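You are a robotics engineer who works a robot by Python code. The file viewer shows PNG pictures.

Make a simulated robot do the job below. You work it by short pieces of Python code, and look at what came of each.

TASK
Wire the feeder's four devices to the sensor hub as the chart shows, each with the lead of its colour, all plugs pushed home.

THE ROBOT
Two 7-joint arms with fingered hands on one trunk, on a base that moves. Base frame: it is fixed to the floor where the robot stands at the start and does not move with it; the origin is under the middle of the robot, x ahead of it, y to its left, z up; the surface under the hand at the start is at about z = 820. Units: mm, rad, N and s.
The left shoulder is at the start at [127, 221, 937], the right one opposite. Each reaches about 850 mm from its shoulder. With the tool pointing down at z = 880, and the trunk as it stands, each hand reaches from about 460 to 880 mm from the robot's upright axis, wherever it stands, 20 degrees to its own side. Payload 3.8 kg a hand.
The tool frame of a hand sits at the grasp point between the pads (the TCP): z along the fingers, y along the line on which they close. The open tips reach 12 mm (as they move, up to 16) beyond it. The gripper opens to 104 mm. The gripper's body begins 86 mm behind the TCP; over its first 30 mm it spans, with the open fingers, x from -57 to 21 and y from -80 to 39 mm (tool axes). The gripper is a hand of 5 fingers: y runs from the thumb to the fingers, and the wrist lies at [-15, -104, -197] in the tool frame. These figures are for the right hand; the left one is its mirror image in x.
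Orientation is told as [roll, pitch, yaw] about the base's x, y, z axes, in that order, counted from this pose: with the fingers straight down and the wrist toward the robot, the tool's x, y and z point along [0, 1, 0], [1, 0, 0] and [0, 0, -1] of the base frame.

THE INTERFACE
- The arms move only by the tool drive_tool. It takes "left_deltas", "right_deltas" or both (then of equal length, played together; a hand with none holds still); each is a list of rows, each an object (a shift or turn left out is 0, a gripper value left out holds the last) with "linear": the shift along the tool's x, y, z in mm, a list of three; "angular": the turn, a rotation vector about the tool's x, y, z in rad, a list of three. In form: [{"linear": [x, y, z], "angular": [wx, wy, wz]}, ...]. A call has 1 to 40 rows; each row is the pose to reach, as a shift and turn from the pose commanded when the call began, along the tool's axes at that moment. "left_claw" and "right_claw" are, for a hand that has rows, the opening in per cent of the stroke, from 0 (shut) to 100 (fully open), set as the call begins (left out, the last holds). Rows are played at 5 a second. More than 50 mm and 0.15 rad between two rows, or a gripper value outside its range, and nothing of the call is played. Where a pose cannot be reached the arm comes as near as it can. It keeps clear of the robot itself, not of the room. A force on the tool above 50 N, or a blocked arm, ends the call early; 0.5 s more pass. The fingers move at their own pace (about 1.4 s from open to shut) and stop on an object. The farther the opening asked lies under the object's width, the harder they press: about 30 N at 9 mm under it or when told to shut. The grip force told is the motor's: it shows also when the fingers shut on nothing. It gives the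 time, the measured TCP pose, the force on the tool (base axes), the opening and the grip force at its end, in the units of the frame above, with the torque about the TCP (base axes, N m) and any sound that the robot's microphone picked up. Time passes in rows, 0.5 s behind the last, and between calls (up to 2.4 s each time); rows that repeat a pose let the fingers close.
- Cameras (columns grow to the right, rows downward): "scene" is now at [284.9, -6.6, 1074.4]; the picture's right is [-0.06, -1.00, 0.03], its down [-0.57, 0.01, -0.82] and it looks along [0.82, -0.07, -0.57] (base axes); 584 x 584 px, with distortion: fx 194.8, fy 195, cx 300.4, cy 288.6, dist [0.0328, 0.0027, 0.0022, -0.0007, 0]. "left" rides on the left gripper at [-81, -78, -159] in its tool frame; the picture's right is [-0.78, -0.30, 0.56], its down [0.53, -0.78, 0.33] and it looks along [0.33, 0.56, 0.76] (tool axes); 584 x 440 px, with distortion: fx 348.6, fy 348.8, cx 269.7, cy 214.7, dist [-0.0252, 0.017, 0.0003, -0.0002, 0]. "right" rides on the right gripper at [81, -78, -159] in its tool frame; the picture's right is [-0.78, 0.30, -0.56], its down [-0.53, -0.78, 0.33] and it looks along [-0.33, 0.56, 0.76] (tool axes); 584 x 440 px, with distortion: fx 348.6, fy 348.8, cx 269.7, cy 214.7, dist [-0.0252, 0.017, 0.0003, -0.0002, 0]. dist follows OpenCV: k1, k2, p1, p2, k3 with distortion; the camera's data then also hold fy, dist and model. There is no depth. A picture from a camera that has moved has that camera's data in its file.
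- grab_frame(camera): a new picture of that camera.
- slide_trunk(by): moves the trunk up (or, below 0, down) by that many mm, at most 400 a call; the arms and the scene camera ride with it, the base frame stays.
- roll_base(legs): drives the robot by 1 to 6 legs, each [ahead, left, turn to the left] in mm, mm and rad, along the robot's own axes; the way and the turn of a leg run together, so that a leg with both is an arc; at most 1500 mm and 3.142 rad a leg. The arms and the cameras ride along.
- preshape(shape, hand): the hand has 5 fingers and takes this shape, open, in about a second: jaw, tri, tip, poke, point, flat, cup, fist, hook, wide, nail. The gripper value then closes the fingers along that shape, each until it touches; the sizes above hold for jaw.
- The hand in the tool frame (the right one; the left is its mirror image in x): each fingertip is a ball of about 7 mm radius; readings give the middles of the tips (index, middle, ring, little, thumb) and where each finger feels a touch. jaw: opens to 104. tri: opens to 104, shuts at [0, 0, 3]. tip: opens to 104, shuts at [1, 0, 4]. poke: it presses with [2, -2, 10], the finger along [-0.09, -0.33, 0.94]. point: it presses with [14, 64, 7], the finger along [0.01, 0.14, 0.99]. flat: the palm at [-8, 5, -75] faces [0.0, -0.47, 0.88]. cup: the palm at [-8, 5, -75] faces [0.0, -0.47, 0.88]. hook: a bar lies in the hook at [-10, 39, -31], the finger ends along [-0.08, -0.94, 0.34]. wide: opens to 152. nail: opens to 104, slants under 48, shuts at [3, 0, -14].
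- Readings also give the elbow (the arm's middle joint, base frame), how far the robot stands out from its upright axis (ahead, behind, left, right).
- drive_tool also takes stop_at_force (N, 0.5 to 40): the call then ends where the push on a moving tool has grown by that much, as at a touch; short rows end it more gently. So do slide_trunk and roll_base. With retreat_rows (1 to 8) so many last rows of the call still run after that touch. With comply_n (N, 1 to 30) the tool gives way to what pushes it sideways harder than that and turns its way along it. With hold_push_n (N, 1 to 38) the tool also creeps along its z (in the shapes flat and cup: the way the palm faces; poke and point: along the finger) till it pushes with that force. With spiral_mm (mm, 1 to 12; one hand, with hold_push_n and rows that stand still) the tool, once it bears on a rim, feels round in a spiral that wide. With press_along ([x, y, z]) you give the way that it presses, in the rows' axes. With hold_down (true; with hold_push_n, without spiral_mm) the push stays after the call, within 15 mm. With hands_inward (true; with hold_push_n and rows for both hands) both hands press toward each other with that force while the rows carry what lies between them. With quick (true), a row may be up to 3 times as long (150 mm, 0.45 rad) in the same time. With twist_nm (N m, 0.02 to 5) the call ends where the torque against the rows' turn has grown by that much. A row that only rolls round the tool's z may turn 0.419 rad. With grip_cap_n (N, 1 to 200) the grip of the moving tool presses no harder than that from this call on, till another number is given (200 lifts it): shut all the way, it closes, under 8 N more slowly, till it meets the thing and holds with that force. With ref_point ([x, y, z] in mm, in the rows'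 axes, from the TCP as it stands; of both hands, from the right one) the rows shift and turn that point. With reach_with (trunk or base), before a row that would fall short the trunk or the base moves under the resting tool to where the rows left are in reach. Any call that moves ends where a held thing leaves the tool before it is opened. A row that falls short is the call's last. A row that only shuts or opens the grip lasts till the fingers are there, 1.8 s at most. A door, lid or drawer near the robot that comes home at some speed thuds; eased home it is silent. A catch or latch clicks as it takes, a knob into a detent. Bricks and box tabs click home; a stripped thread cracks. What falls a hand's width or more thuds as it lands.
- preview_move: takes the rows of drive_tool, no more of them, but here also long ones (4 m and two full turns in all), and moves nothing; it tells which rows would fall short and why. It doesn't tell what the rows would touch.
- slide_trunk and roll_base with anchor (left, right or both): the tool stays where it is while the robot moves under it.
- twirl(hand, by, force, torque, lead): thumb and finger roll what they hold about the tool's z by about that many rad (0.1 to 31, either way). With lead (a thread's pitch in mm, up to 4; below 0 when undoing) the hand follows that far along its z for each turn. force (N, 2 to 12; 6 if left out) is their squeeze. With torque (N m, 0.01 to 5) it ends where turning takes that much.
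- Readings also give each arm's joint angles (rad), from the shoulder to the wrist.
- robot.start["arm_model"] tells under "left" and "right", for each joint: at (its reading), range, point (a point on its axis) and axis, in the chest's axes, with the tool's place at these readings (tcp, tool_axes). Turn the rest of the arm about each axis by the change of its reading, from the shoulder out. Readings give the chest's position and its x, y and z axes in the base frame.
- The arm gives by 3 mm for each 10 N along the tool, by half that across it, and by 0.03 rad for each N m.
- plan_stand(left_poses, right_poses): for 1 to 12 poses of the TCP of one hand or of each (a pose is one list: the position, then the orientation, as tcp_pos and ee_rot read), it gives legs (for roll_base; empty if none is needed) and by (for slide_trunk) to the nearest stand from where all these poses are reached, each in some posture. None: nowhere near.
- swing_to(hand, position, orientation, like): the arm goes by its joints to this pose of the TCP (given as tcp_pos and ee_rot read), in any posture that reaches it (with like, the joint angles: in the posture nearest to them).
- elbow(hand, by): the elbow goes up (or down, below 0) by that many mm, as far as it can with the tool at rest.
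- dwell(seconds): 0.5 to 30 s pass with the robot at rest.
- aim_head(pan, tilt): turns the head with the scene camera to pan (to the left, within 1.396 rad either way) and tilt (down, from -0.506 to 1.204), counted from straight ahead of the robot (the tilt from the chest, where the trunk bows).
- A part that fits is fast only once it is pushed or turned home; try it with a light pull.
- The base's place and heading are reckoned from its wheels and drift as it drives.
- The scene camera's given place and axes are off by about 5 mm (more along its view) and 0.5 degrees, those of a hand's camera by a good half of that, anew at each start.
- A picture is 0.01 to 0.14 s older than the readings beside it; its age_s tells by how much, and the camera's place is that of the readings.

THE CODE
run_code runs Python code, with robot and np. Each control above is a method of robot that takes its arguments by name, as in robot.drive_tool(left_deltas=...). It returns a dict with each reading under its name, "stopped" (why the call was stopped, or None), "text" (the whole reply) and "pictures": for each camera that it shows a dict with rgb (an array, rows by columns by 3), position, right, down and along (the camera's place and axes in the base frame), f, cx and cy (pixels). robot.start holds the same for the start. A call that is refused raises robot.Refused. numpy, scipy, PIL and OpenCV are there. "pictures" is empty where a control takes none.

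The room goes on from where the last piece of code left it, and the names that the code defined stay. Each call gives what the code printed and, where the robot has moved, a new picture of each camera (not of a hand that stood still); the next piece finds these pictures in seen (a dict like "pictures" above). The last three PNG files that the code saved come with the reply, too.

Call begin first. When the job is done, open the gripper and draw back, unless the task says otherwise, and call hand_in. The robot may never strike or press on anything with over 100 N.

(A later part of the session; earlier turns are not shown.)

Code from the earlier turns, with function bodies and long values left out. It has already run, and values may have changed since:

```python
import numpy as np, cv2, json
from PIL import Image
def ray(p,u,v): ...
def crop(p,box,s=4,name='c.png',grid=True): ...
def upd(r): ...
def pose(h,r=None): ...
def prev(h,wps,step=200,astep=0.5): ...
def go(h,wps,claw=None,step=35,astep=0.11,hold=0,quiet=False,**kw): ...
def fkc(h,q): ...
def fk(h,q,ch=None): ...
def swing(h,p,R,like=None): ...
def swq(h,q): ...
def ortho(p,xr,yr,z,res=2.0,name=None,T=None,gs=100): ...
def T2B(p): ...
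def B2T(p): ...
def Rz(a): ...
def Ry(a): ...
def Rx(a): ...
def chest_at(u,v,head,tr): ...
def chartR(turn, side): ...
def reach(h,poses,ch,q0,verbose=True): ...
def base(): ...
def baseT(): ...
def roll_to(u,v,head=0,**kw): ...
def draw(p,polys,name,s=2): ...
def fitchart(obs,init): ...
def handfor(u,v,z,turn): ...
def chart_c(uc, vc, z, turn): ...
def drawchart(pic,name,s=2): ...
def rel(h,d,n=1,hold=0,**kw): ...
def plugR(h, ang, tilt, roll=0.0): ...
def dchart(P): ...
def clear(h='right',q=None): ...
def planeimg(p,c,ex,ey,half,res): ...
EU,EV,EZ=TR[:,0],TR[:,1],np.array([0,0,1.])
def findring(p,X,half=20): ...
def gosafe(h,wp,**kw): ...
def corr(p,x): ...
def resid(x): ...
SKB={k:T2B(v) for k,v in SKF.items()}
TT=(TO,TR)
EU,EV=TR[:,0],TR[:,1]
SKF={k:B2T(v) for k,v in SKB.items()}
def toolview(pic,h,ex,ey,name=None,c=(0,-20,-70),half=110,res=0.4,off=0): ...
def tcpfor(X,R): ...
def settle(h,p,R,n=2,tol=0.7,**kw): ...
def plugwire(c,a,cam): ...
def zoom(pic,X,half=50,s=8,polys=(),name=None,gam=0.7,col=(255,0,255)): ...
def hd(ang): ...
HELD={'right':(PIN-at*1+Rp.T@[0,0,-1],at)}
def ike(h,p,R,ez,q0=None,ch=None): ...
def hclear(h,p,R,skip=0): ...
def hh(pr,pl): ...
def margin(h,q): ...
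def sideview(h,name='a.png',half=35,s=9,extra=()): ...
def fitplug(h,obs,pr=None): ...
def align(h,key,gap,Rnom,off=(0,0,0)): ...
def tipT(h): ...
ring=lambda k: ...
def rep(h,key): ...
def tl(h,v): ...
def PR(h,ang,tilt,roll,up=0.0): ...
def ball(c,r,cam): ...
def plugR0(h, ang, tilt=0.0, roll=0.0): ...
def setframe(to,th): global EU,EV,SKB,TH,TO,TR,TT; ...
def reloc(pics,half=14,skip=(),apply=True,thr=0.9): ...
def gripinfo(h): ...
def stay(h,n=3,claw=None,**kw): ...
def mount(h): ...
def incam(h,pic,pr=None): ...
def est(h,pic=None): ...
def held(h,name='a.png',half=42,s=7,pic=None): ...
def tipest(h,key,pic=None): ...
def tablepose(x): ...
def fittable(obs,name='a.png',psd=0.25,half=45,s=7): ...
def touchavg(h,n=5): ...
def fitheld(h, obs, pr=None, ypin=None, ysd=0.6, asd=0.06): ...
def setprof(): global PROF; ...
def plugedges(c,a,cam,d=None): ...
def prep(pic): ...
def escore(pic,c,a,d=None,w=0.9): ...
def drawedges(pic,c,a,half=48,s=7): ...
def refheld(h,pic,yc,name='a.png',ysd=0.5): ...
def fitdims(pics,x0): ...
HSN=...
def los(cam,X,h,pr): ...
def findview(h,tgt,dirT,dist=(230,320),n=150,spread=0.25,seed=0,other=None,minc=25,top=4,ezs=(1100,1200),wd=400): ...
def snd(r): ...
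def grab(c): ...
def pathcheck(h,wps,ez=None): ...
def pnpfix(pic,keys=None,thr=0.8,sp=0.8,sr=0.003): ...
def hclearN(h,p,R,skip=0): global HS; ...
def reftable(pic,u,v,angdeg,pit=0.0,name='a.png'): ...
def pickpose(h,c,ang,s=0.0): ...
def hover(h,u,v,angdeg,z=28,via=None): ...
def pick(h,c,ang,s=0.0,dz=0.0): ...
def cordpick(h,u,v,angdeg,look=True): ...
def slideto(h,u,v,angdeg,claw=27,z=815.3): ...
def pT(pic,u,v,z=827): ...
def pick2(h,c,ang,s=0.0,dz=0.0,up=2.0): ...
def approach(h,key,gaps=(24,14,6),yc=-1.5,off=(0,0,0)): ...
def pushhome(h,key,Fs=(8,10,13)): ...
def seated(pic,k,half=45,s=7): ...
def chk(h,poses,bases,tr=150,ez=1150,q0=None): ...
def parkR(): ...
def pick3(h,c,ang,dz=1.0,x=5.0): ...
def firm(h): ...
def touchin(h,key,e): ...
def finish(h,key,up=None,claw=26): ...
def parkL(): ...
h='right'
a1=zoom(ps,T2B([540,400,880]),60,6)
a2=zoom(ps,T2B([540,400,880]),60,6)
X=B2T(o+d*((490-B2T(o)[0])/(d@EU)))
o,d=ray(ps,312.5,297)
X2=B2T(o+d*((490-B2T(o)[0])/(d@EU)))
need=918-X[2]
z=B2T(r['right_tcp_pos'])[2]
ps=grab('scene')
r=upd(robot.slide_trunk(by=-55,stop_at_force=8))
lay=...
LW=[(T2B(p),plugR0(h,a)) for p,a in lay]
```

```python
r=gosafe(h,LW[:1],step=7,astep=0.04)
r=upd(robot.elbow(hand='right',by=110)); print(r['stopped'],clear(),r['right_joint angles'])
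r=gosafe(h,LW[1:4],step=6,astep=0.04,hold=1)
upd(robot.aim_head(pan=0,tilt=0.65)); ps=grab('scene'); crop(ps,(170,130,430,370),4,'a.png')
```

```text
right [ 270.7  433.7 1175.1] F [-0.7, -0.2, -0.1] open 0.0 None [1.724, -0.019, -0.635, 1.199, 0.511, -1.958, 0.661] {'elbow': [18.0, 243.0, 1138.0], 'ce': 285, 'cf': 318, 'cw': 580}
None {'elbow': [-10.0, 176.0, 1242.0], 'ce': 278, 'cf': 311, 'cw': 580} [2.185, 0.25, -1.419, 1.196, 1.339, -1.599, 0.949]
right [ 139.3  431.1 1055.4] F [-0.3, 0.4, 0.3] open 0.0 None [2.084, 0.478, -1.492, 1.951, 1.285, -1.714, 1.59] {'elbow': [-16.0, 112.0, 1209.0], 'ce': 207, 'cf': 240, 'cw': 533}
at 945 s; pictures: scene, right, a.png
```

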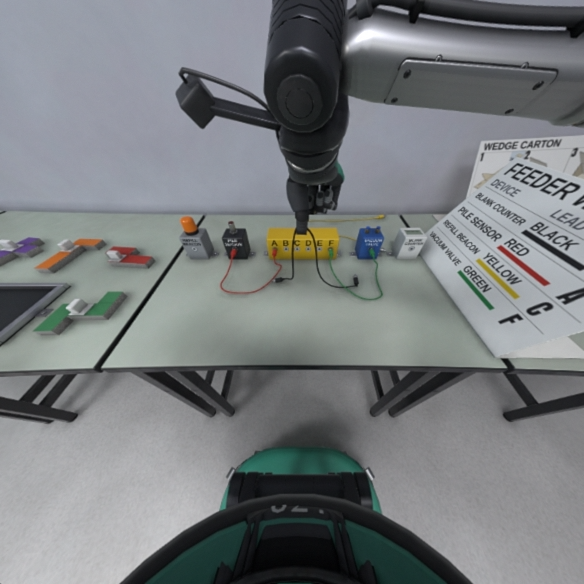

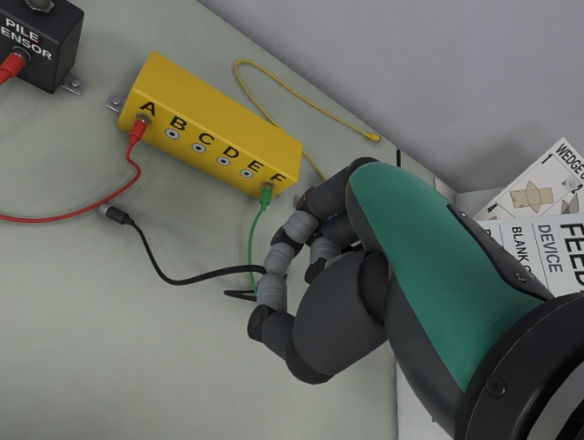

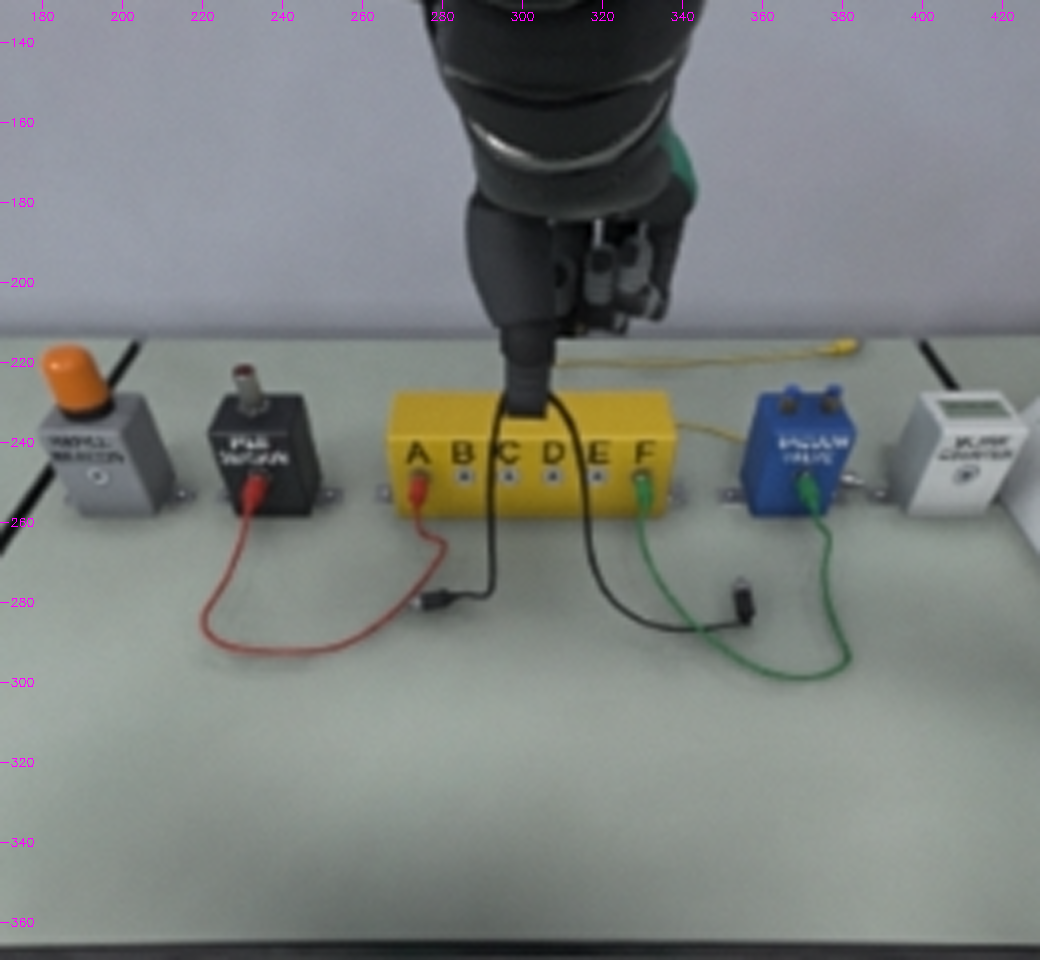

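```python
LW2=[(T2B(p),plugR0(h,a)) for p,a in [((80,400,1000),1.35),((50,350,930),1.25),((45,290,870),1.15)]]
pathcheck(h,LW2); r=gosafe(h,LW2,step=7,astep=0.04,hold=2)
ps=grab('scene'); ortho(ps,(-20,400),(100,700),825,res=0.6,name='a.png',T=TT,gs=50);
```

```text
{'table': 37, 'ik': np.float64(-0.046)} [2.25, 0.8, -2.22, 2.5, 1.03, -1.48, 2.16]
NOT MOVED right hand would fall short: row 3 (row 3: joint 4 at its end (1 is at the shoulder); short by 43.0 mm and 0.052 rad; the last pose is in reach with the trunk moved by 50.0 mm; with reach_with the robot looks for a place from which the rows are in reach)
at 947 s; pictures: scene, a.png
```

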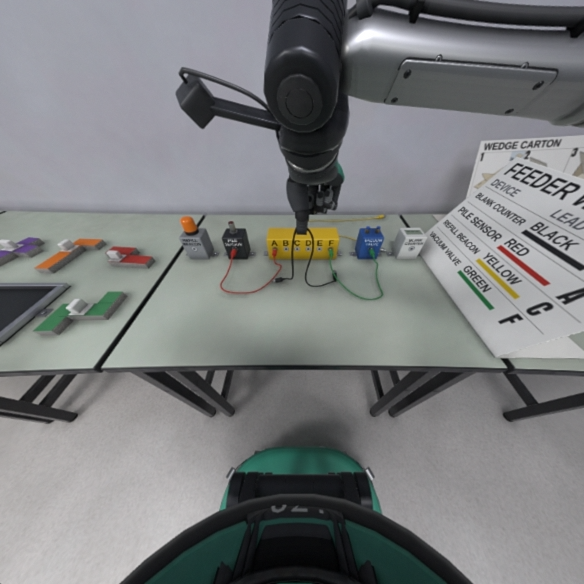

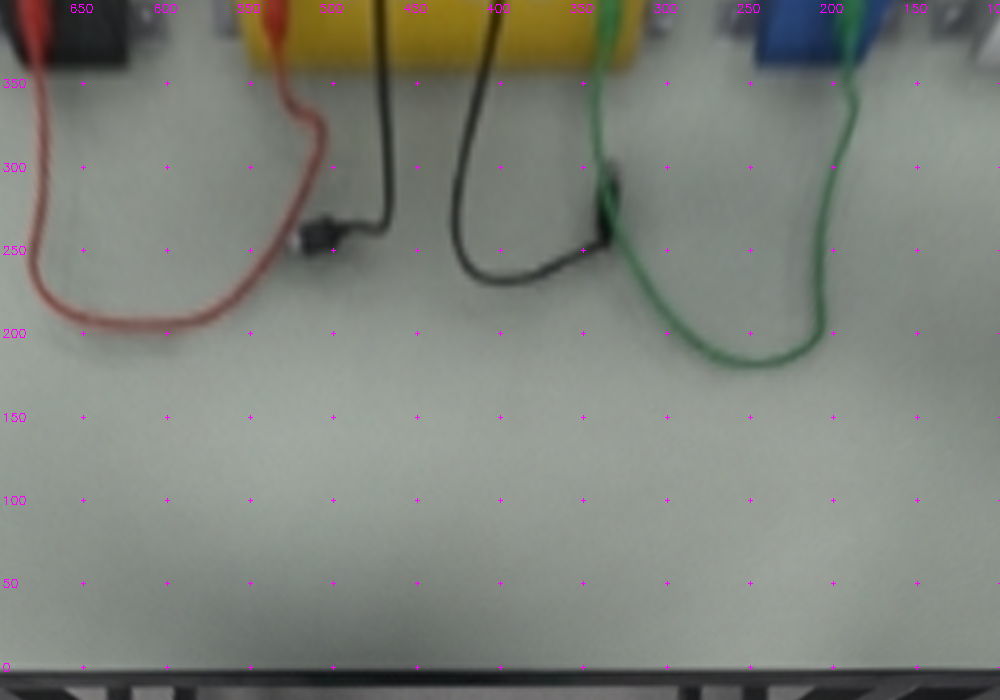

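```python
r=gosafe(h,[(T2B([135,420,1020]),plugR0(h,1.35))],step=7)
r=roll_to(-405,440,stop_at_force=8)
LW2=[(T2B(p),plugR0(h,a)) for p,a in [((55,380,950),1.3),((50,330,880),1.25)]]
pathcheck(h,LW2); r=gosafe(h,LW2,step=7,astep=0.04,hold=2)
upd(robot.dwell(seconds=3))
ps=grab('scene'); ortho(ps,(-20,400),(100,700),825,res=0.6,name='a.png',T=TT,gs=50);
```

```text
right [ 134.5  418.6 1017.9] F [0.8, -0.5, -0.3] open 0.0 None [2.039, 0.51, -1.552, 2.025, 1.23, -1.7, 1.688] {'elbow': [-15.0, 102.0, 1198.0], 'ce': 193, 'cf': 226, 'cw': 510}
base [-407.5  440.4   -0. ] -0.003 None [518.0, 377.0, 561.0, 388.0]
{'table': 47, 'ik': np.float64(-0.0)} [2.15, 0.71, -2.09, 2.26, 1.01, -1.39, 1.96]
right [ 50.  331.4 879.1] F [0.0, -0.2, 0.3] open 0.0 None [1.826, 0.792, -1.801, 2.248, 0.881, -1.555, 1.833] {'elbow': [-120.0, 31.0, 1133.0], 'ce': 145, 'cf': 178, 'cw': 377}
at 962 s; pictures: scene, right, left, a.png
```

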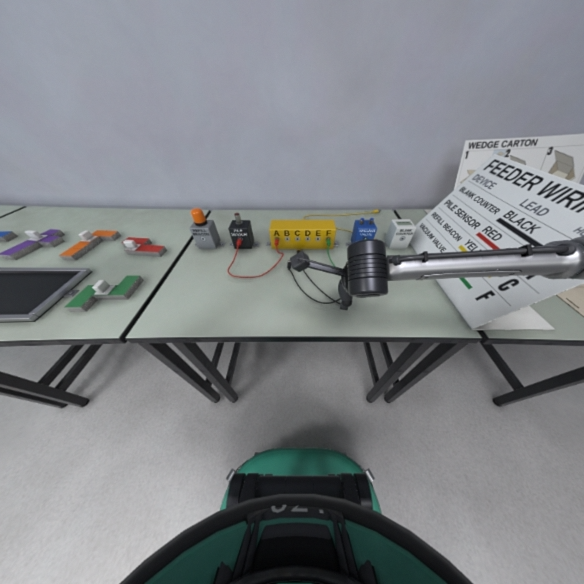

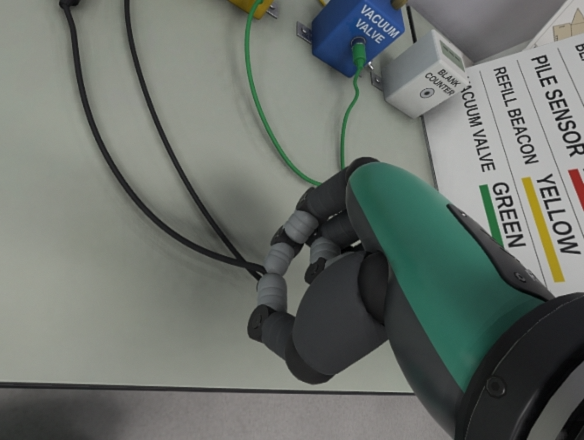

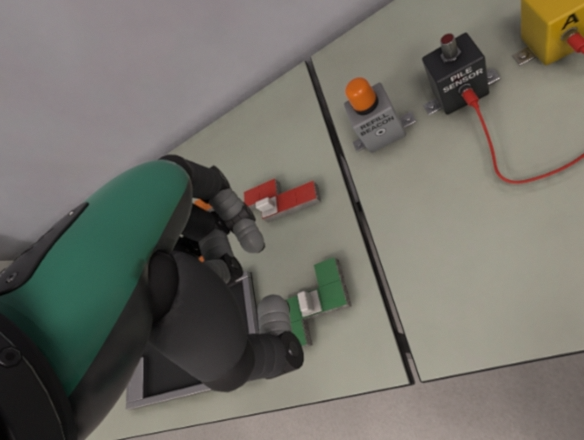

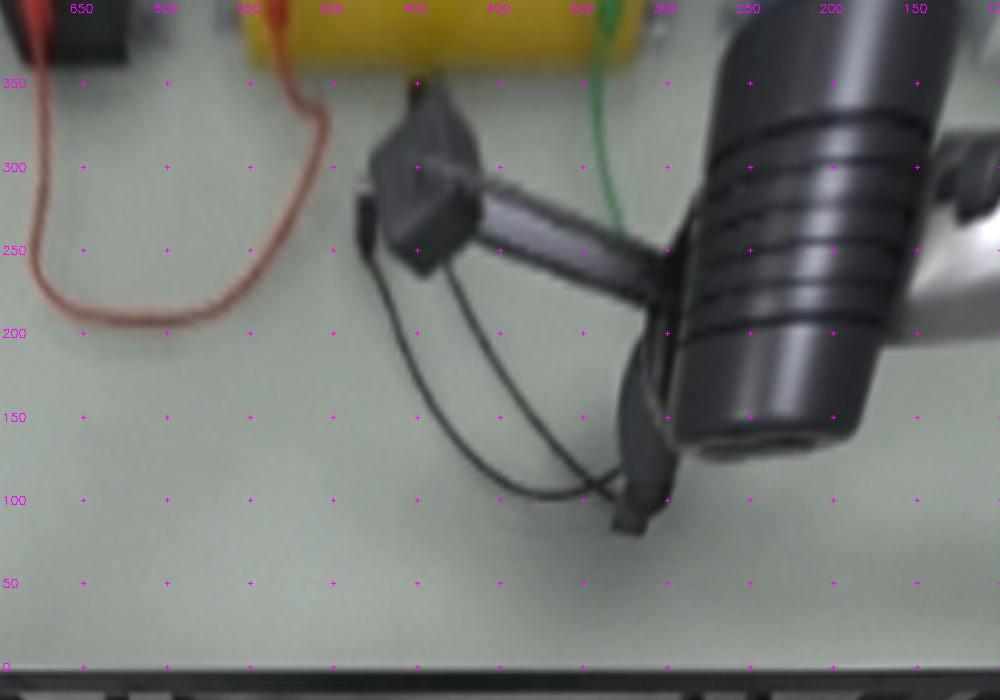

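```python
LW2=[(T2B(p),plugR0(h,a)) for p,a in [((55,300,845),1.7),((65,235,822),2.2)]]
pathcheck(h,LW2); prev(h,LW2)
r=gosafe(h,LW2,step=5,astep=0.05,hold=2)
upd(robot.dwell(seconds=2))
ps=grab('scene'); ortho(ps,(-20,400),(100,700),825,res=0.6,name='a.png',T=TT,gs=50);
```

```text
{'table': -8, 'ik': np.float64(-0.0)} [2.01, 1.26, -2.19, 2.12, 1.2, -0.6, 0.39]
every row is in reach
right fingertips at the last pose, as now bent (base frame): [[517.0, -62.0, 835.0], [522.0, -75.0, 880.0], [531.0, -89.0, 886.0], [537.0, -99.0, 891.0], [509.0, -71.0, 836.0]]
right [ 65.  234.4 822.3] F [-0.2, 0.4, 0.0] open 0.0 None [1.805, 1.299, -1.963, 2.126, 1.183, -0.654, 0.354] {'elbow': [-241.0, -55.0, 1117.0], 'ce': 196, 'cf': 168, 'cw': 180}
at 971 s; pictures: scene, right, a.png
```

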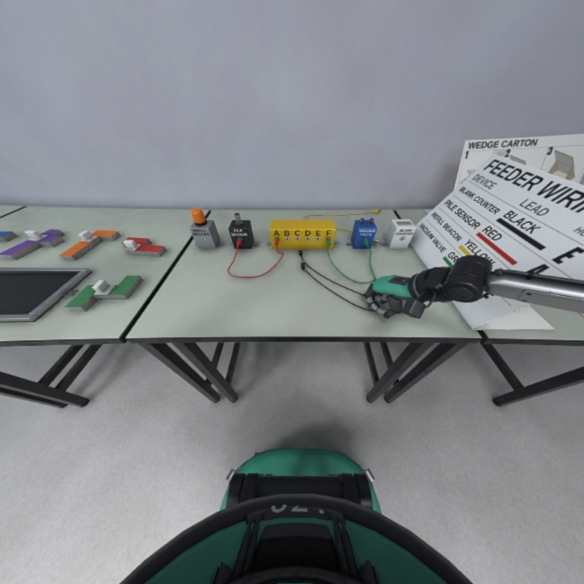

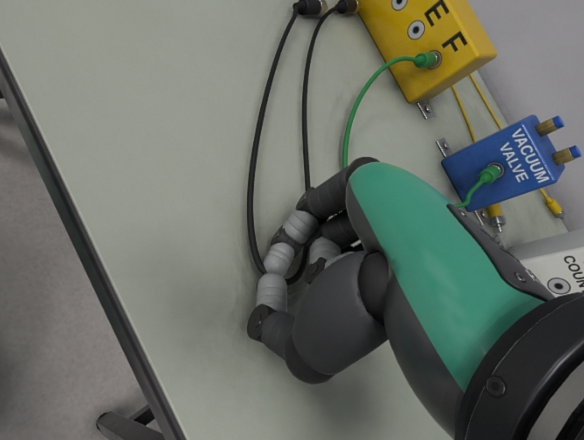

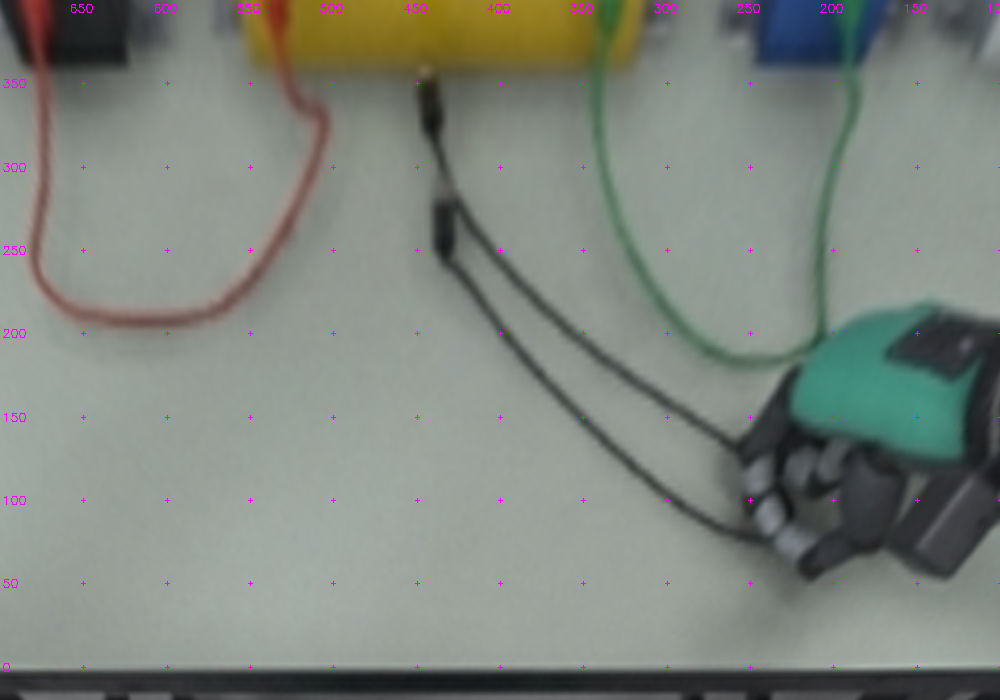

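```python
r=gosafe(h,[(T2B([62,215,817]),plugR0(h,2.2))],step=4,hold=2,stop_at_force=3)
r=stay(h,8,claw=24); gripinfo(h)
r=rel(h,[0,0,60],6,1); gripinfo(h)
upd(robot.dwell(seconds=3))
r=gosafe(h,[(T2B([100,330,980]),plugR0(h,1.4))],step=25)
r=roll_to(-270,490)
r=gosafe(h,[(T2B([190,400,950]),plugR0(h,1.0))],step=25,hold=2)
pic=grab(h); reloc([pic],skip=('A','pile','F','vac'),thr=0.85); ortho(pic,(40,400),(200,600),827,res=0.45,name='a.png',T=TT,gs=50);
```

```text
right [ 61.7 213.9 815.4] F [0.4, 0.6, 1.0] open 0.0 None [1.794, 1.347, -1.967, 2.112, 1.239, -0.637, 0.26] {'elbow': [-254.0, -60.0, 1115.0], 'ce': 207, 'cf': 157, 'cw': 161}
tcp [ 61.6 214.  815.4] grip 0.0 open 25.3 F [ 0.1 -0.1 -0.2] | idx [1.6, 19.8, -14.3] None | thb [1.2, -19.2, -15.8] None | other [] None
tcp [ 61.5 214.9 876. ] grip 0.1 open 25.3 F [ 0.2  0.3 -0.2] | idx [1.6, 19.8, -14.3] None | thb [1.2, -19.2, -15.8] None | other [] None
right [100.6 330.  980.9] F [-0.1, 0.7, -0.6] open 25.3 None [2.112, 0.799, -1.784, 2.094, 1.173, -1.417, 1.501] {'elbow': [-135.0, 30.0, 1197.0], 'ce': 178, 'cf': 211, 'cw': 409}
base [-269.6  489.2    0. ] 0.006 None [567.0, 327.0, 560.0, 475.0]
right [191.7 399.3 950.9] F [-0.1, -0.7, 0.1] open 25.3 None [2.084, 0.616, -1.801, 2.136, 1.218, -1.703, 2.056] {'elbow': [34.0, 125.0, 1197.0], 'ce': 211, 'cf': 244, 'cw': 491}
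reloc ['E', 'D', 'C', 'B'] [-1.9  0.9] -0.0012 rms 0.13
at 986 s; pictures: scene, right, left, a.png
```

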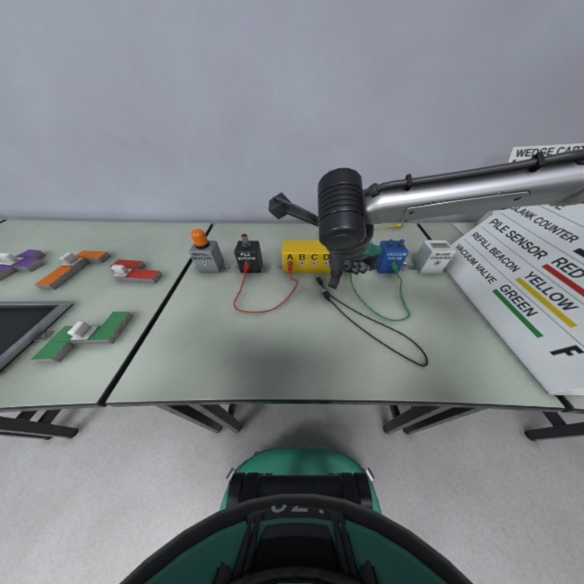

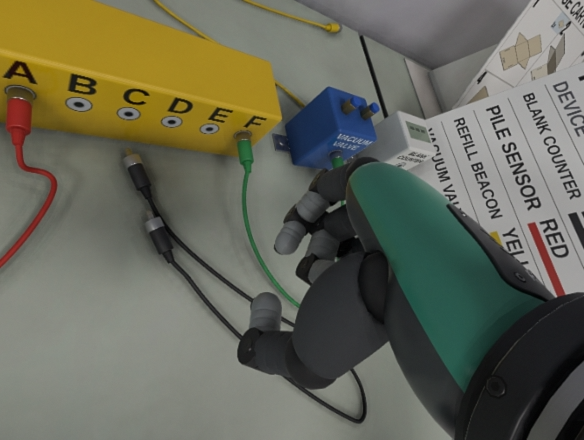

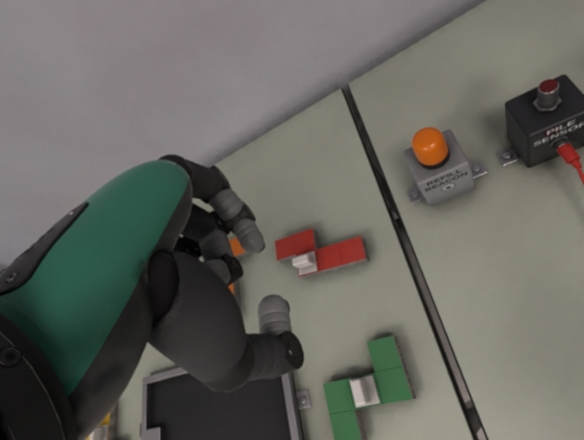

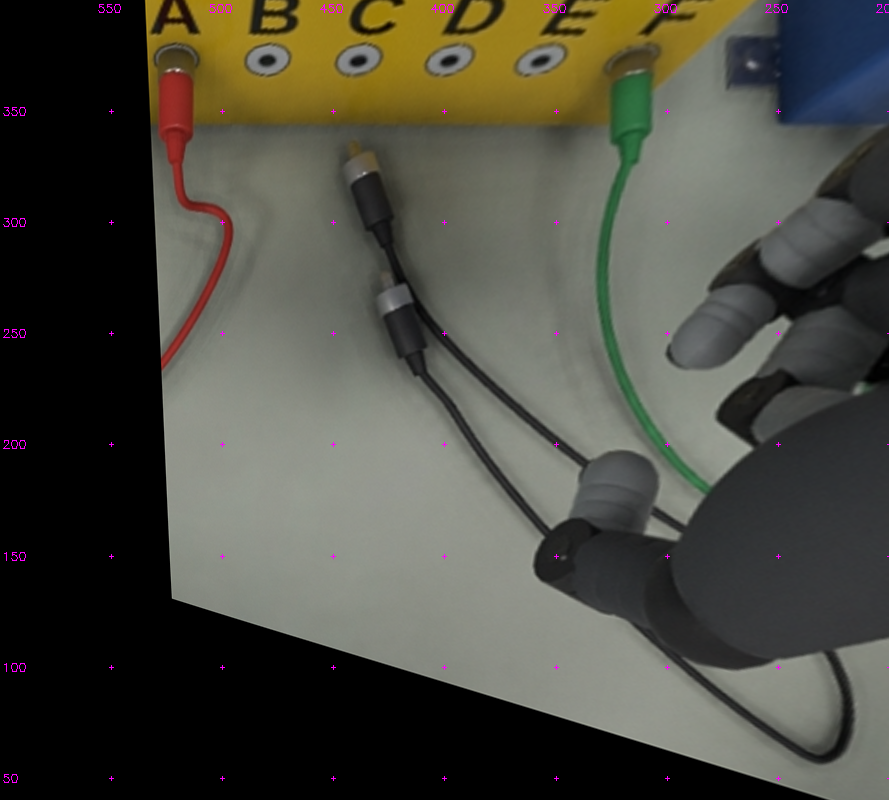

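```python
c,an=reftable(pic,309.5,432,20,name='b.png'); cT=B2T(c)
print(HSN.round().astype(int).tolist())
for a in (20,15,10):
    p,R=pickpose(h,c,np.radians(a),-2.5); print(a,hclearN(h,p,R,2))
for roll in (-0.6,-0.45,0.45,0.6):
    p,R=align(h,'E',-10,plugR0(h,0,roll=roll)); P=np.array([B2T(p+R@s[:3]) for s in HSN]); 
    dF=[np.hypot(max(306-x[0],0),np.linalg.norm(x[1:]-SKF['F'][1:]))-s[3]-7 for x,s in zip(P,HSN)]
    q,e=ike(h,p,R,1170); print(roll,B2T(p+R@[-15,-104,-197]),hclearN(h,p,R,0),'F',round(min(dF)),np.argmin(dF),round(e,3),q.round(2).tolist())
```

```text
plug [308.7 432.5 827. ] heading 19.1 score 570
[[3, 13, -14, 8], [3, -13, -15, 8], [3, 30, -15, 8], [4, 46, -36, 8], [6, 30, -75, 14], [2, -25, -17, 8], [1, -37, -19, 8], [0, -41, -36, 9], [0, -42, -55, 12], [5, -28, -80, 17], [-10, 5, -30, 10], [-10, 25, -30, 10], [-27, 20, -35, 10], [-43, 15, -45, 10], [-45, 25, -75, 14], [-15, 0, -95, 25], [-40, 0, -95, 20], [5, 0, -95, 20], [-15, -40, -112, 28], [-15, -62, -138, 38], [-15, -85, -172, 42], [-15, -104, -197, 52], [45, -76, -158, 12], [88, -82, -166, 26]]
20 {'table': (0, 2), 'hub': (13, 4), 'pilet': (84, 23)}
15 {'table': (0, 2), 'hub': (16, 4), 'pile': (88, 23)}
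10 {'table': (0, 2), 'hub': (18, 4), 'pile': (92, 23)}
-0.6 [313.1 566.8 959.1] {'hub': (1, 9), 'table': (21, 6), 'pile': (31, 21)} F 10 2 0.009 [1.66, -0.38, -2.56, 0.43, 1.51, -1.99, 2.24]
-0.45 [313.1 550.3 986.5] {'hub': (4, 9), 'table': (27, 6), 'pile': (61, 21)} F 6 2 0.003 [1.83, -0.31, -2.56, 0.66, 1.72, -1.88, 2.35]
0.45 [ 313.1  387.8 1075.8] {'hub': (4, 4), 'table': (25, 2), 'vac': (64, 4)} F -10 11 0.0 [1.98, 0.37, -2.08, 1.27, 1.8, -1.41, 2.39]
0.6 [ 313.1  355.8 1075.1] {'hub': (3, 4), 'table': (21, 2), 'vac': (58, 4)} F -14 11 0.0 [1.99, 0.45, -2.09, 1.31, 1.88, -1.3, 2.32]
at 986 s; pictures: b.png
```

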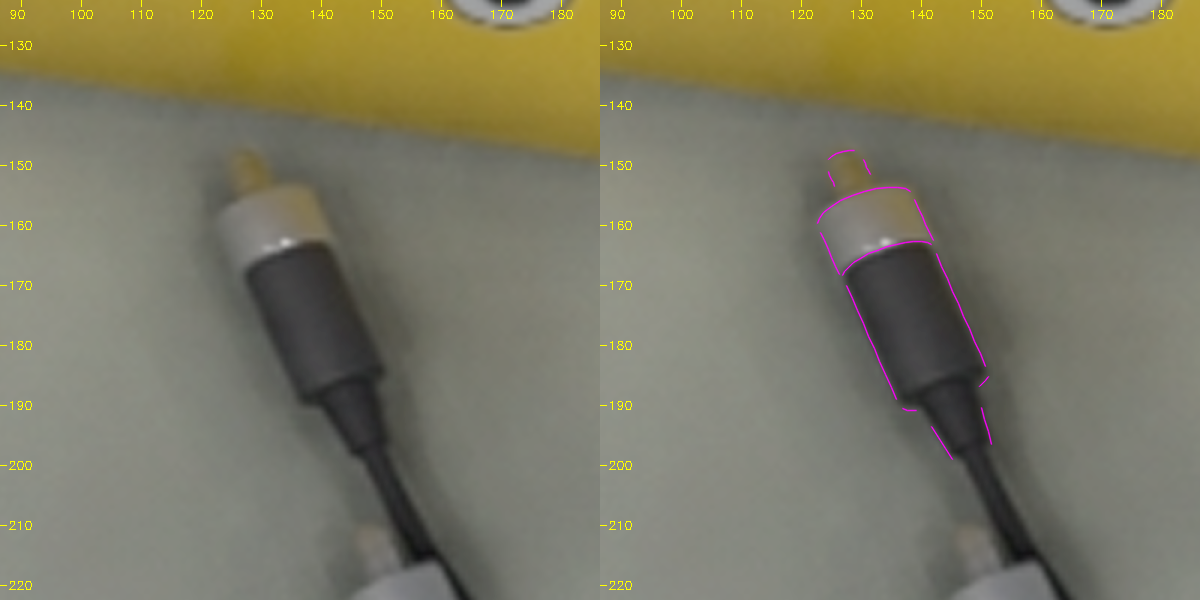

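```python
tilt=0.08
HELD['right']=(np.array([6.5,-1.5,-11.0]),plugR0(h,0,tilt).T@EU); print(HELD['right'])
def clF(p,R,k='F'):
    P=np.array([B2T(p+R@(s[:3]*([1,1,1] if h=='right' else [-1,1,1]))) for s in HSN]); dF=[np.hypot(max(306-x[0],0),np.linalg.norm(x[1:]-SKF[k][1:]))-s[3]-7 for x,s in zip(P,HSN)]; return round(min(dF)),int(np.argmin(dF))
for roll in (-0.5,-0.6):
    p,R=align(h,'E',-11,plugR0(h,0,tilt,roll)); print(roll,hclearN(h,p,R,0),clF(p,R),clF(p,R,'A'))
Rp=plugR0(h,an,tilt); pp=c-Rp@np.array([6.5,-1.2,-13])
chk(h,[(pp,Rp),align(h,'E',40,plugR0(h,0,tilt,-0.52)),align(h,'E',-11,plugR0(h,0,tilt,-0.52))],[(-240,540),(-240,600),(-260,620)],ez=1120)
```

```text
(array([  6.5,  -1.5, -11. ]), array([1. , 0. , 0.1]))
-0.5 {'hub': (9, 9), 'table': (24, 6), 'pile': (58, 21)} (6, 2) (42, 19)
-0.6 {'hub': (8, 9), 'table': (20, 6), 'pile': (41, 21)} (10, 2) (28, 19)
right base -240 540
    [304.  429.6 813.6] 0.0 [1.79, 0.37, -1.93, 1.58, 1.15, -1.69, 2.52] 0.31 [ 103.   240.4 1120. ] ce 274
    [272.9 369.6 853.7] 0.0 [1.96, 0.06, -2.3, 1.43, 1.46, -2.0, 2.8] 0.01 [ 110.7  322.4 1161.2] ce 365
    [323.9 369.6 853.7] 0.0 [1.86, 0.02, -2.25, 1.17, 1.33, -2.0, 2.61] 0.01 [ 112.9  334.7 1134. ] ce 363
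right base -240 600
    [304.  429.6 813.6] 0.0 [1.79, 0.55, -1.94, 1.69, 1.08, -1.67, 2.46] 0.34 [  84.2  250.6 1120. ] ce 283
    [272.9 369.6 853.7] 0.001 [1.96, 0.26, -2.29, 1.57, 1.33, -2.0, 2.79] 0.01 [ 105.8  325.6 1161.7] ce 368
    [323.9 369.6 853.7] 0.0 [1.86, 0.22, -2.2, 1.32, 1.19, -2.0, 2.6] 0.01 [ 110.4  337.6 1135.2] ce 366
right base -260 620
    [304.  429.6 813.6] 0.0 [1.79, 0.57, -1.94, 1.63, 1.07, -1.63, 2.39] 0.38 [  61.5  265.2 1120. ] ce 295
    [272.9 369.6 853.7] 0.0 [1.93, 0.31, -2.25, 1.51, 1.24, -2.0, 2.7] 0.01 [  84.   331.3 1151.4] ce 368
    [323.9 369.6 853.7] 0.0 [1.81, 0.27, -2.13, 1.25, 1.07, -2.0, 2.51] 0.01 [  88.9  346.  1120.1] ce 366
at 986 s; pictures: none, as the robot has not moved
```

```python
def bestq(h,p,R,ch,q0):
    best=None
    for ez in range(1050,1400,25):
        q,e=ike(h,p,R,ez,q0=q0,ch=ch)
        if e<0.002:
            m=margin(h,q)
            if best is None or m>best[0]: best=(m,q,fk(h,q,ch)[2][3][2])
    return best
q0=np.array([1.86,0.22,-2.2,1.32,1.19,-1.9,2.6])
for tr in (150,230):
  for bu,bv in [(-240,600),(-240,700),(-290,680),(-300,760)]:
    ch=chest_at(bu,bv,0,tr); out=[]
    for p,R in [(pp,Rp),align(h,'E',40,plugR0(h,0,tilt,-0.52)),align(h,'E',-11,plugR0(h,0,tilt,-0.52))]:
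        b=bestq(h,p,R,ch,q0); out.append(None if b is None else (round(b[0],2),round(b[2])))
    print(tr,bu,bv,out,None if b is None else b[1].round(2).tolist())
```

```text
150 -240 600 [(0.44, 1150), (0.07, 1175), (0.08, 1175)] [2.02, 0.07, -2.48, 1.32, 1.48, -1.81, 2.65]
150 -240 700 [(0.44, 1125), (0.11, 1175), (0.12, 1150)] [1.93, 0.46, -2.29, 1.46, 1.09, -1.89, 2.55]
150 -290 680 [(0.49, 1125), (0.11, 1175), (0.15, 1125)] [1.83, 0.32, -2.21, 1.15, 1.05, -1.86, 2.4]
150 -300 760 [(0.56, 1125), (0.2, 1150), (0.26, 1125)] [1.84, 0.47, -2.23, 1.15, 0.96, -1.75, 2.32]
230 -240 600 [(0.49, 1175), (0.11, 1200), (0.13, 1150)] [1.54, 0.1, -2.2, 0.97, 1.08, -1.88, 2.54]
230 -240 700 [(0.53, 1150), (0.16, 1200), (0.24, 1175)] [1.64, 0.32, -2.32, 1.15, 1.07, -1.75, 2.55]
230 -290 680 [(0.6, 1150), (0.23, 1175), (0.27, 1125)] [1.44, 0.17, -2.05, 0.72, 0.84, -1.74, 2.3]
230 -300 760 [(0.69, 1150), (0.25, 1150), (0.38, 1125)] [1.43, 0.3, -2.03, 0.7, 0.77, -1.62, 2.23]
at 986 s; pictures: none, as the robot has not moved
```

```python
r=gosafe(h,[(T2B([190,330,1000]),plugR0(h,1.0))],step=25)
r=roll_to(-295,730)
r=gosafe(h,[(T2B([200,420,935]),plugR0(h,0.95))],step=25,hold=2)
pic=grab(h); reloc([pic],skip=('A','pile','F','vac'),thr=0.85)
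c,an=reftable(pic,cT[0],cT[1],np.degrees(an),name=None); cT=B2T(c)
Rp=plugR0(h,an,tilt); pp=c-Rp@np.array([6.5,-1.2,-13])
r=gosafe(h,[(pp+[0,0,75]-EU*30,Rp),(pp+[0,0,28]-EU*3,Rp)],step=15,astep=0.07,claw=24,hold=1,stop_at_force=4)
pic=grab(h); c,an=reftable(pic,cT[0],cT[1],np.degrees(an))
p,R,d=est(h,pic); print('in tool',R.T@(c-p),R.T@hd(an),d)
```

```text
right [ 188.6  329.  1000.6] F [-0.3, 0.0, -0.9] open 25.3 None [2.169, 0.874, -1.754, 2.232, 1.26, -1.726, 1.861] {'elbow': [-15.0, 62.0, 1204.0], 'ce': 161, 'cf': 194, 'cw': 453}
base [-291.5  727.    -0. ] -0.005 None [518.0, 339.0, 561.0, 486.0]
right [200.4 418.  934.7] F [1.0, 0.3, -0.4] open 25.3 None [2.054, 1.279, -1.881, 2.168, 0.993, -1.471, 1.538] {'elbow': [-128.0, 235.0, 1148.0], 'ce': 310, 'cf': 343, 'cw': 501}
reloc ['E', 'D', 'C', 'B'] [ 0.7 -5.5] -0.0009 rms 0.05
plug [308.7 432.5 827. ] heading 18.8 score 568
right [301.2 431.1 843.2] F [1.2, -0.2, 0.3] open 25.3 None [1.822, 0.785, -1.922, 1.573, 1.018, -1.532, 2.142] {'elbow': [-10.0, 324.0, 1130.0], 'ce': 352, 'cf': 385, 'cw': 506}
plug [310.2 432.5 827. ] heading 19.1 score 618
in tool [ 8.   1.2 16.9] [ 1.  -0.   0.1] [-0.4 -0.9  0.1]
at 998 s; pictures: scene, right, left, a.png
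```

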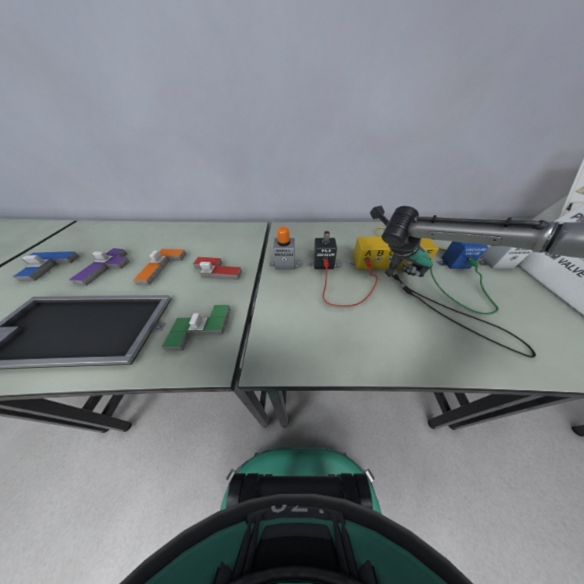

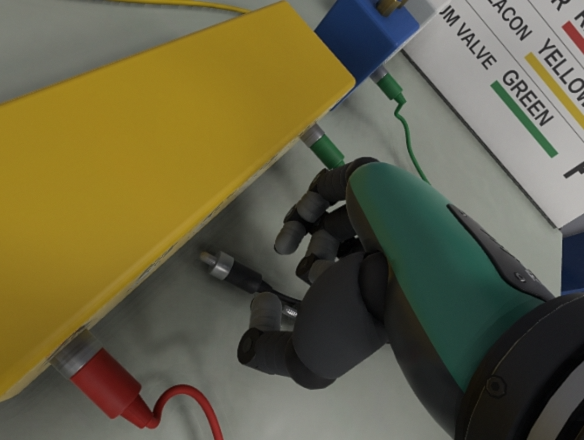

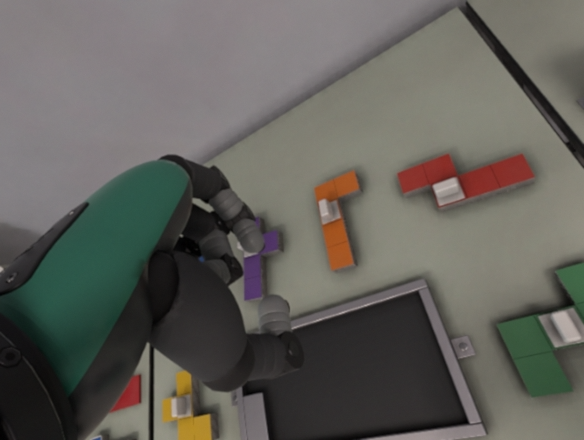

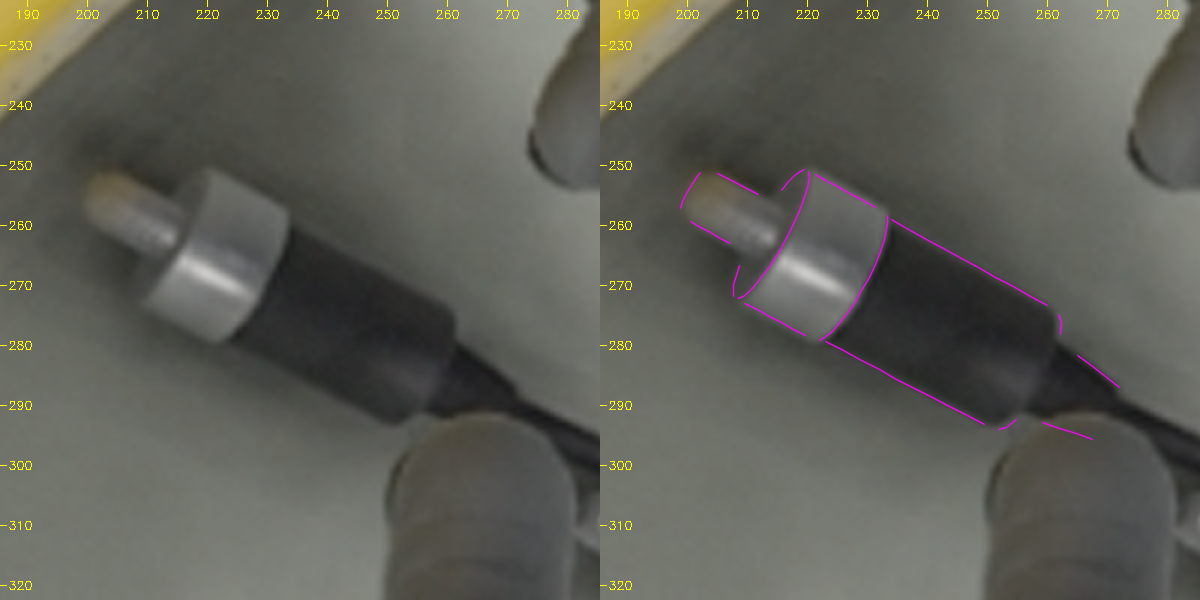

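```python
def pick3(h,c,ang,dz=0.7,x=5.0,tilt=0.0):
    sg=-1 if h=='left' else 1
    R=plugR0(h,ang,tilt); p=c-R@np.array([sg*x,-1.2,-13]); p[2]=813.2
    go(h,[(p+[0,0,6],R)],step=5,astep=0.05,quiet=True,hold=1,stop_at_force=3); gripinfo(h)
    go(h,[(p+[0,0,-4],R)],step=2.0,stop_at_force=2.0,quiet=True); gripinfo(h)
    if pose(h)[0][2]>816.5: print('stopped high'); return None
    pic=grab(h); cT=B2T(c); c2,a2=reftable(pic,cT[0],cT[1],np.degrees(ang),name=None); pe,Re,_=est(h,pic); ct=Re.T@(c2-pe); print('in tool',ct)
    d=Re@np.array([ct[0]-sg*x,ct[1]+1.2,0]); d[2]=dz
    if np.linalg.norm(d[:2])>6: print('odd fit'); d[:2]=0
    rel(h,d,1,1)
    stay(h,10,claw=0,grip_cap_n=5); gripinfo(h)
    rel(h,[0,0,6],2,1); T=touchavg(h,4)
    HELD[h]=(np.array([sg*x,-1.5,-12.0]),R.T@hd(ang))
    pic=grab(h); refheld(h,pic,-1.5,ysd=0.3); return T
T=pick3(h,c,an,dz=0.6,x=6.3,tilt=tilt)
```

```text
tcp [305.4 428.4 817.5] grip 0.1 open 25.3 F [-1.2 -0.6  0.4] | idx [1.6, 19.8, -14.3] None | thb [1.2, -19.2, -15.8] None | other [] None
tcp [306.  428.4 812.7] grip 0.0 open 25.3 F [ 0.6 -0.6  1.4] | idx [1.6, 19.8, -14.3] None | thb [1.2, -19.2, -15.8] [-3.1, -23.7, -7.1] | other [] stopped in row 5 (right hand): the force on the tool changed by as muc
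plug [310.5 433.1 827. ] heading 19.1 score 609
in tool [  6.6  -2.9 -13.7]
tcp [305.6 430.6 813.9] grip 4.8 open 9.2 F [-0.   0.   0.2] | idx [4.2, 11.5, -13.0] [4.1, 6.0, -12.6] | thb [2.8, -14.1, -14.5] [3.3, -8.7, -13.8] | other [] None
touch idx [  3.7   5.7 -12.5] thb [  3.1  -7.6 -14.1] mean z -13.26 tips [4.2, 11.5, -13.0] [2.8, -14.1, -14.5] grip 4.8 open 9.2
held [6.83, -1.62, -11.55] [0.997, -0.035, 0.062] tip [36.76, -2.66, -9.7] score 612
at 1007 s; pictures: scene, right, a.png
```

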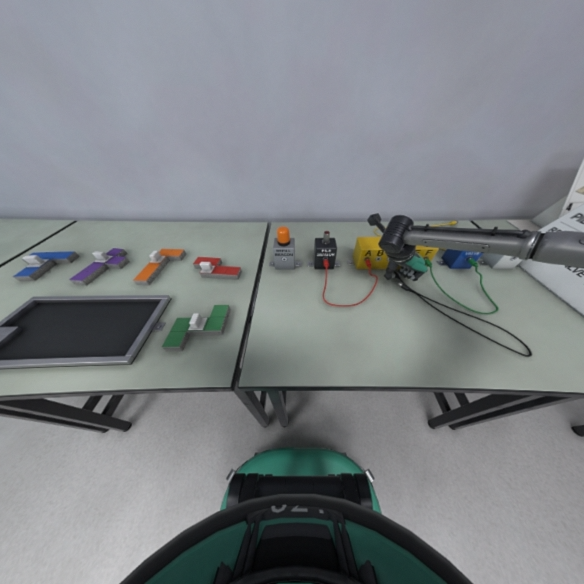

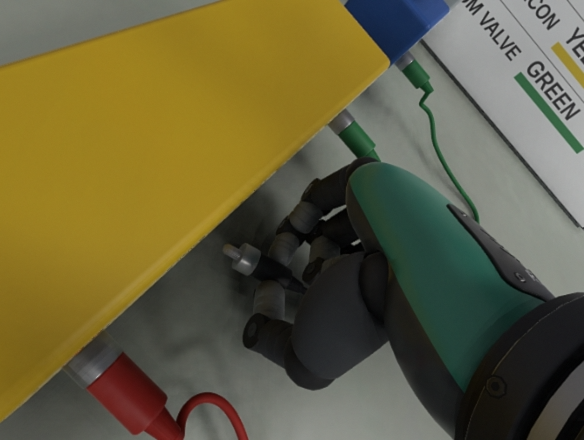

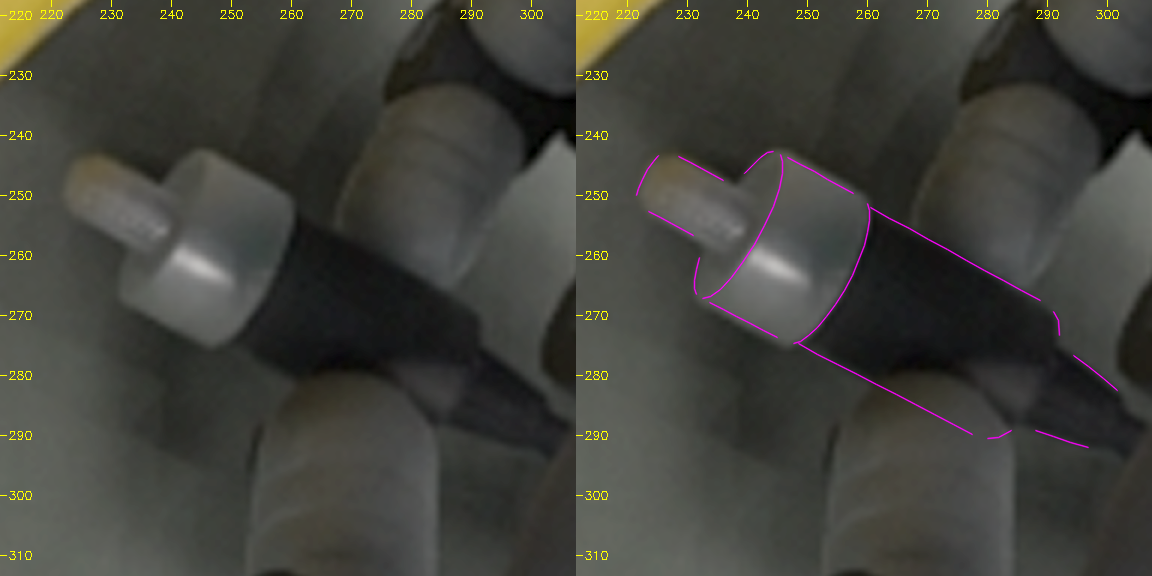

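```python
T=firm(h)
p0,Rq=pose(h); key='E'
roll=-0.55
wps=[(p0+EZ*35-EU*12,Rq),(T2B([245,410,862]),plugR0(h,0.55,tilt))]
r=gosafe(h,wps,step=10,astep=0.05,hold=2); pA=grab(h); reloc([pA],skip=('A','pile','F','vac'),thr=0.85)
p1,R1=align(h,key,85,plugR0(h,0,tilt,roll)); r=gosafe(h,[(p1,R1)],step=10,astep=0.05,hold=2); gripinfo(h)
pic=grab(h); refheld(h,pic,-1.5,ysd=0.3); tipest(h,key,pic)
for k in 'EDC':
    f=findring(pic,SKB[k],20)
    if f: o,d=ray(pic,*f[0]); print(k,round(f[1],2),'zfix',B2T(o+d*(SKB[k][2]-o[2])/d[2])-SKF[k],'ufix',B2T(f[2])-SKF[k])
print(B2T(pic['position']))
```

```text
touch idx [  2.8   4.9 -13.1] thb [  1.9  -8.6 -14.1] mean z -13.58 tips [3.8, 9.6, -13.6] [1.7, -13.9, -14.0] grip 10.1 open 7.7
touch idx [  3.2   5.1 -13.2] thb [  1.9  -8.  -14. ] mean z -13.6 tips [3.6, 8.6, -14.0] [1.7, -13.3, -14.7] grip 14.7 open 7.0
right [243.5 411.4 860.5] F [0.2, -0.5, 0.5] open 7.0 None [1.88, 1.07, -1.929, 1.922, 0.915, -1.487, 1.993] {'elbow': [-72.0, 268.0, 1136.0], 'ce': 315, 'cf': 348, 'cw': 481}
reloc ['E', 'D', 'C', 'B'] [ 1. -0.] -0.0009 rms 0.11
right [228.3 369.1 853.4] F [0.1, -0.2, -0.5] open 7.0 None [1.866, 0.641, -2.197, 1.628, 0.951, -2.011, 2.59] {'elbow': [11.0, 355.0, 1137.0], 'ce': 382, 'cf': 415, 'cw': 522}
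tcp [228.3 369.1 853.4] grip 14.7 open 7.0 F [ 0.5 -0.1 -0.5] | idx [3.6, 9.4, -14.0] [3.3, 5.1, -13.1] | thb [3.0, -13.0, -14.7] [2.6, -7.5, -14.1] | other [] None
held [6.69, -1.66, -10.65] [0.997, -0.051, 0.056] tip [36.61, -3.18, -8.97] score 766
tip-sock [-84.4   1.   -0.2] axis [1.0, 0.02, -0.001] cam-tcp [-0.4  1.7  1.4]
E 0.94 zfix [-0.4 -1.  -0. ] ufix [-0.  -2.3 -0.8]
D 0.81 zfix [-0.1 -2.2 -0. ] ufix [-0.  -2.5 -0.2]
[305.2 526.6 956.7]
at 1018 s; pictures: scene, right, a.png
```

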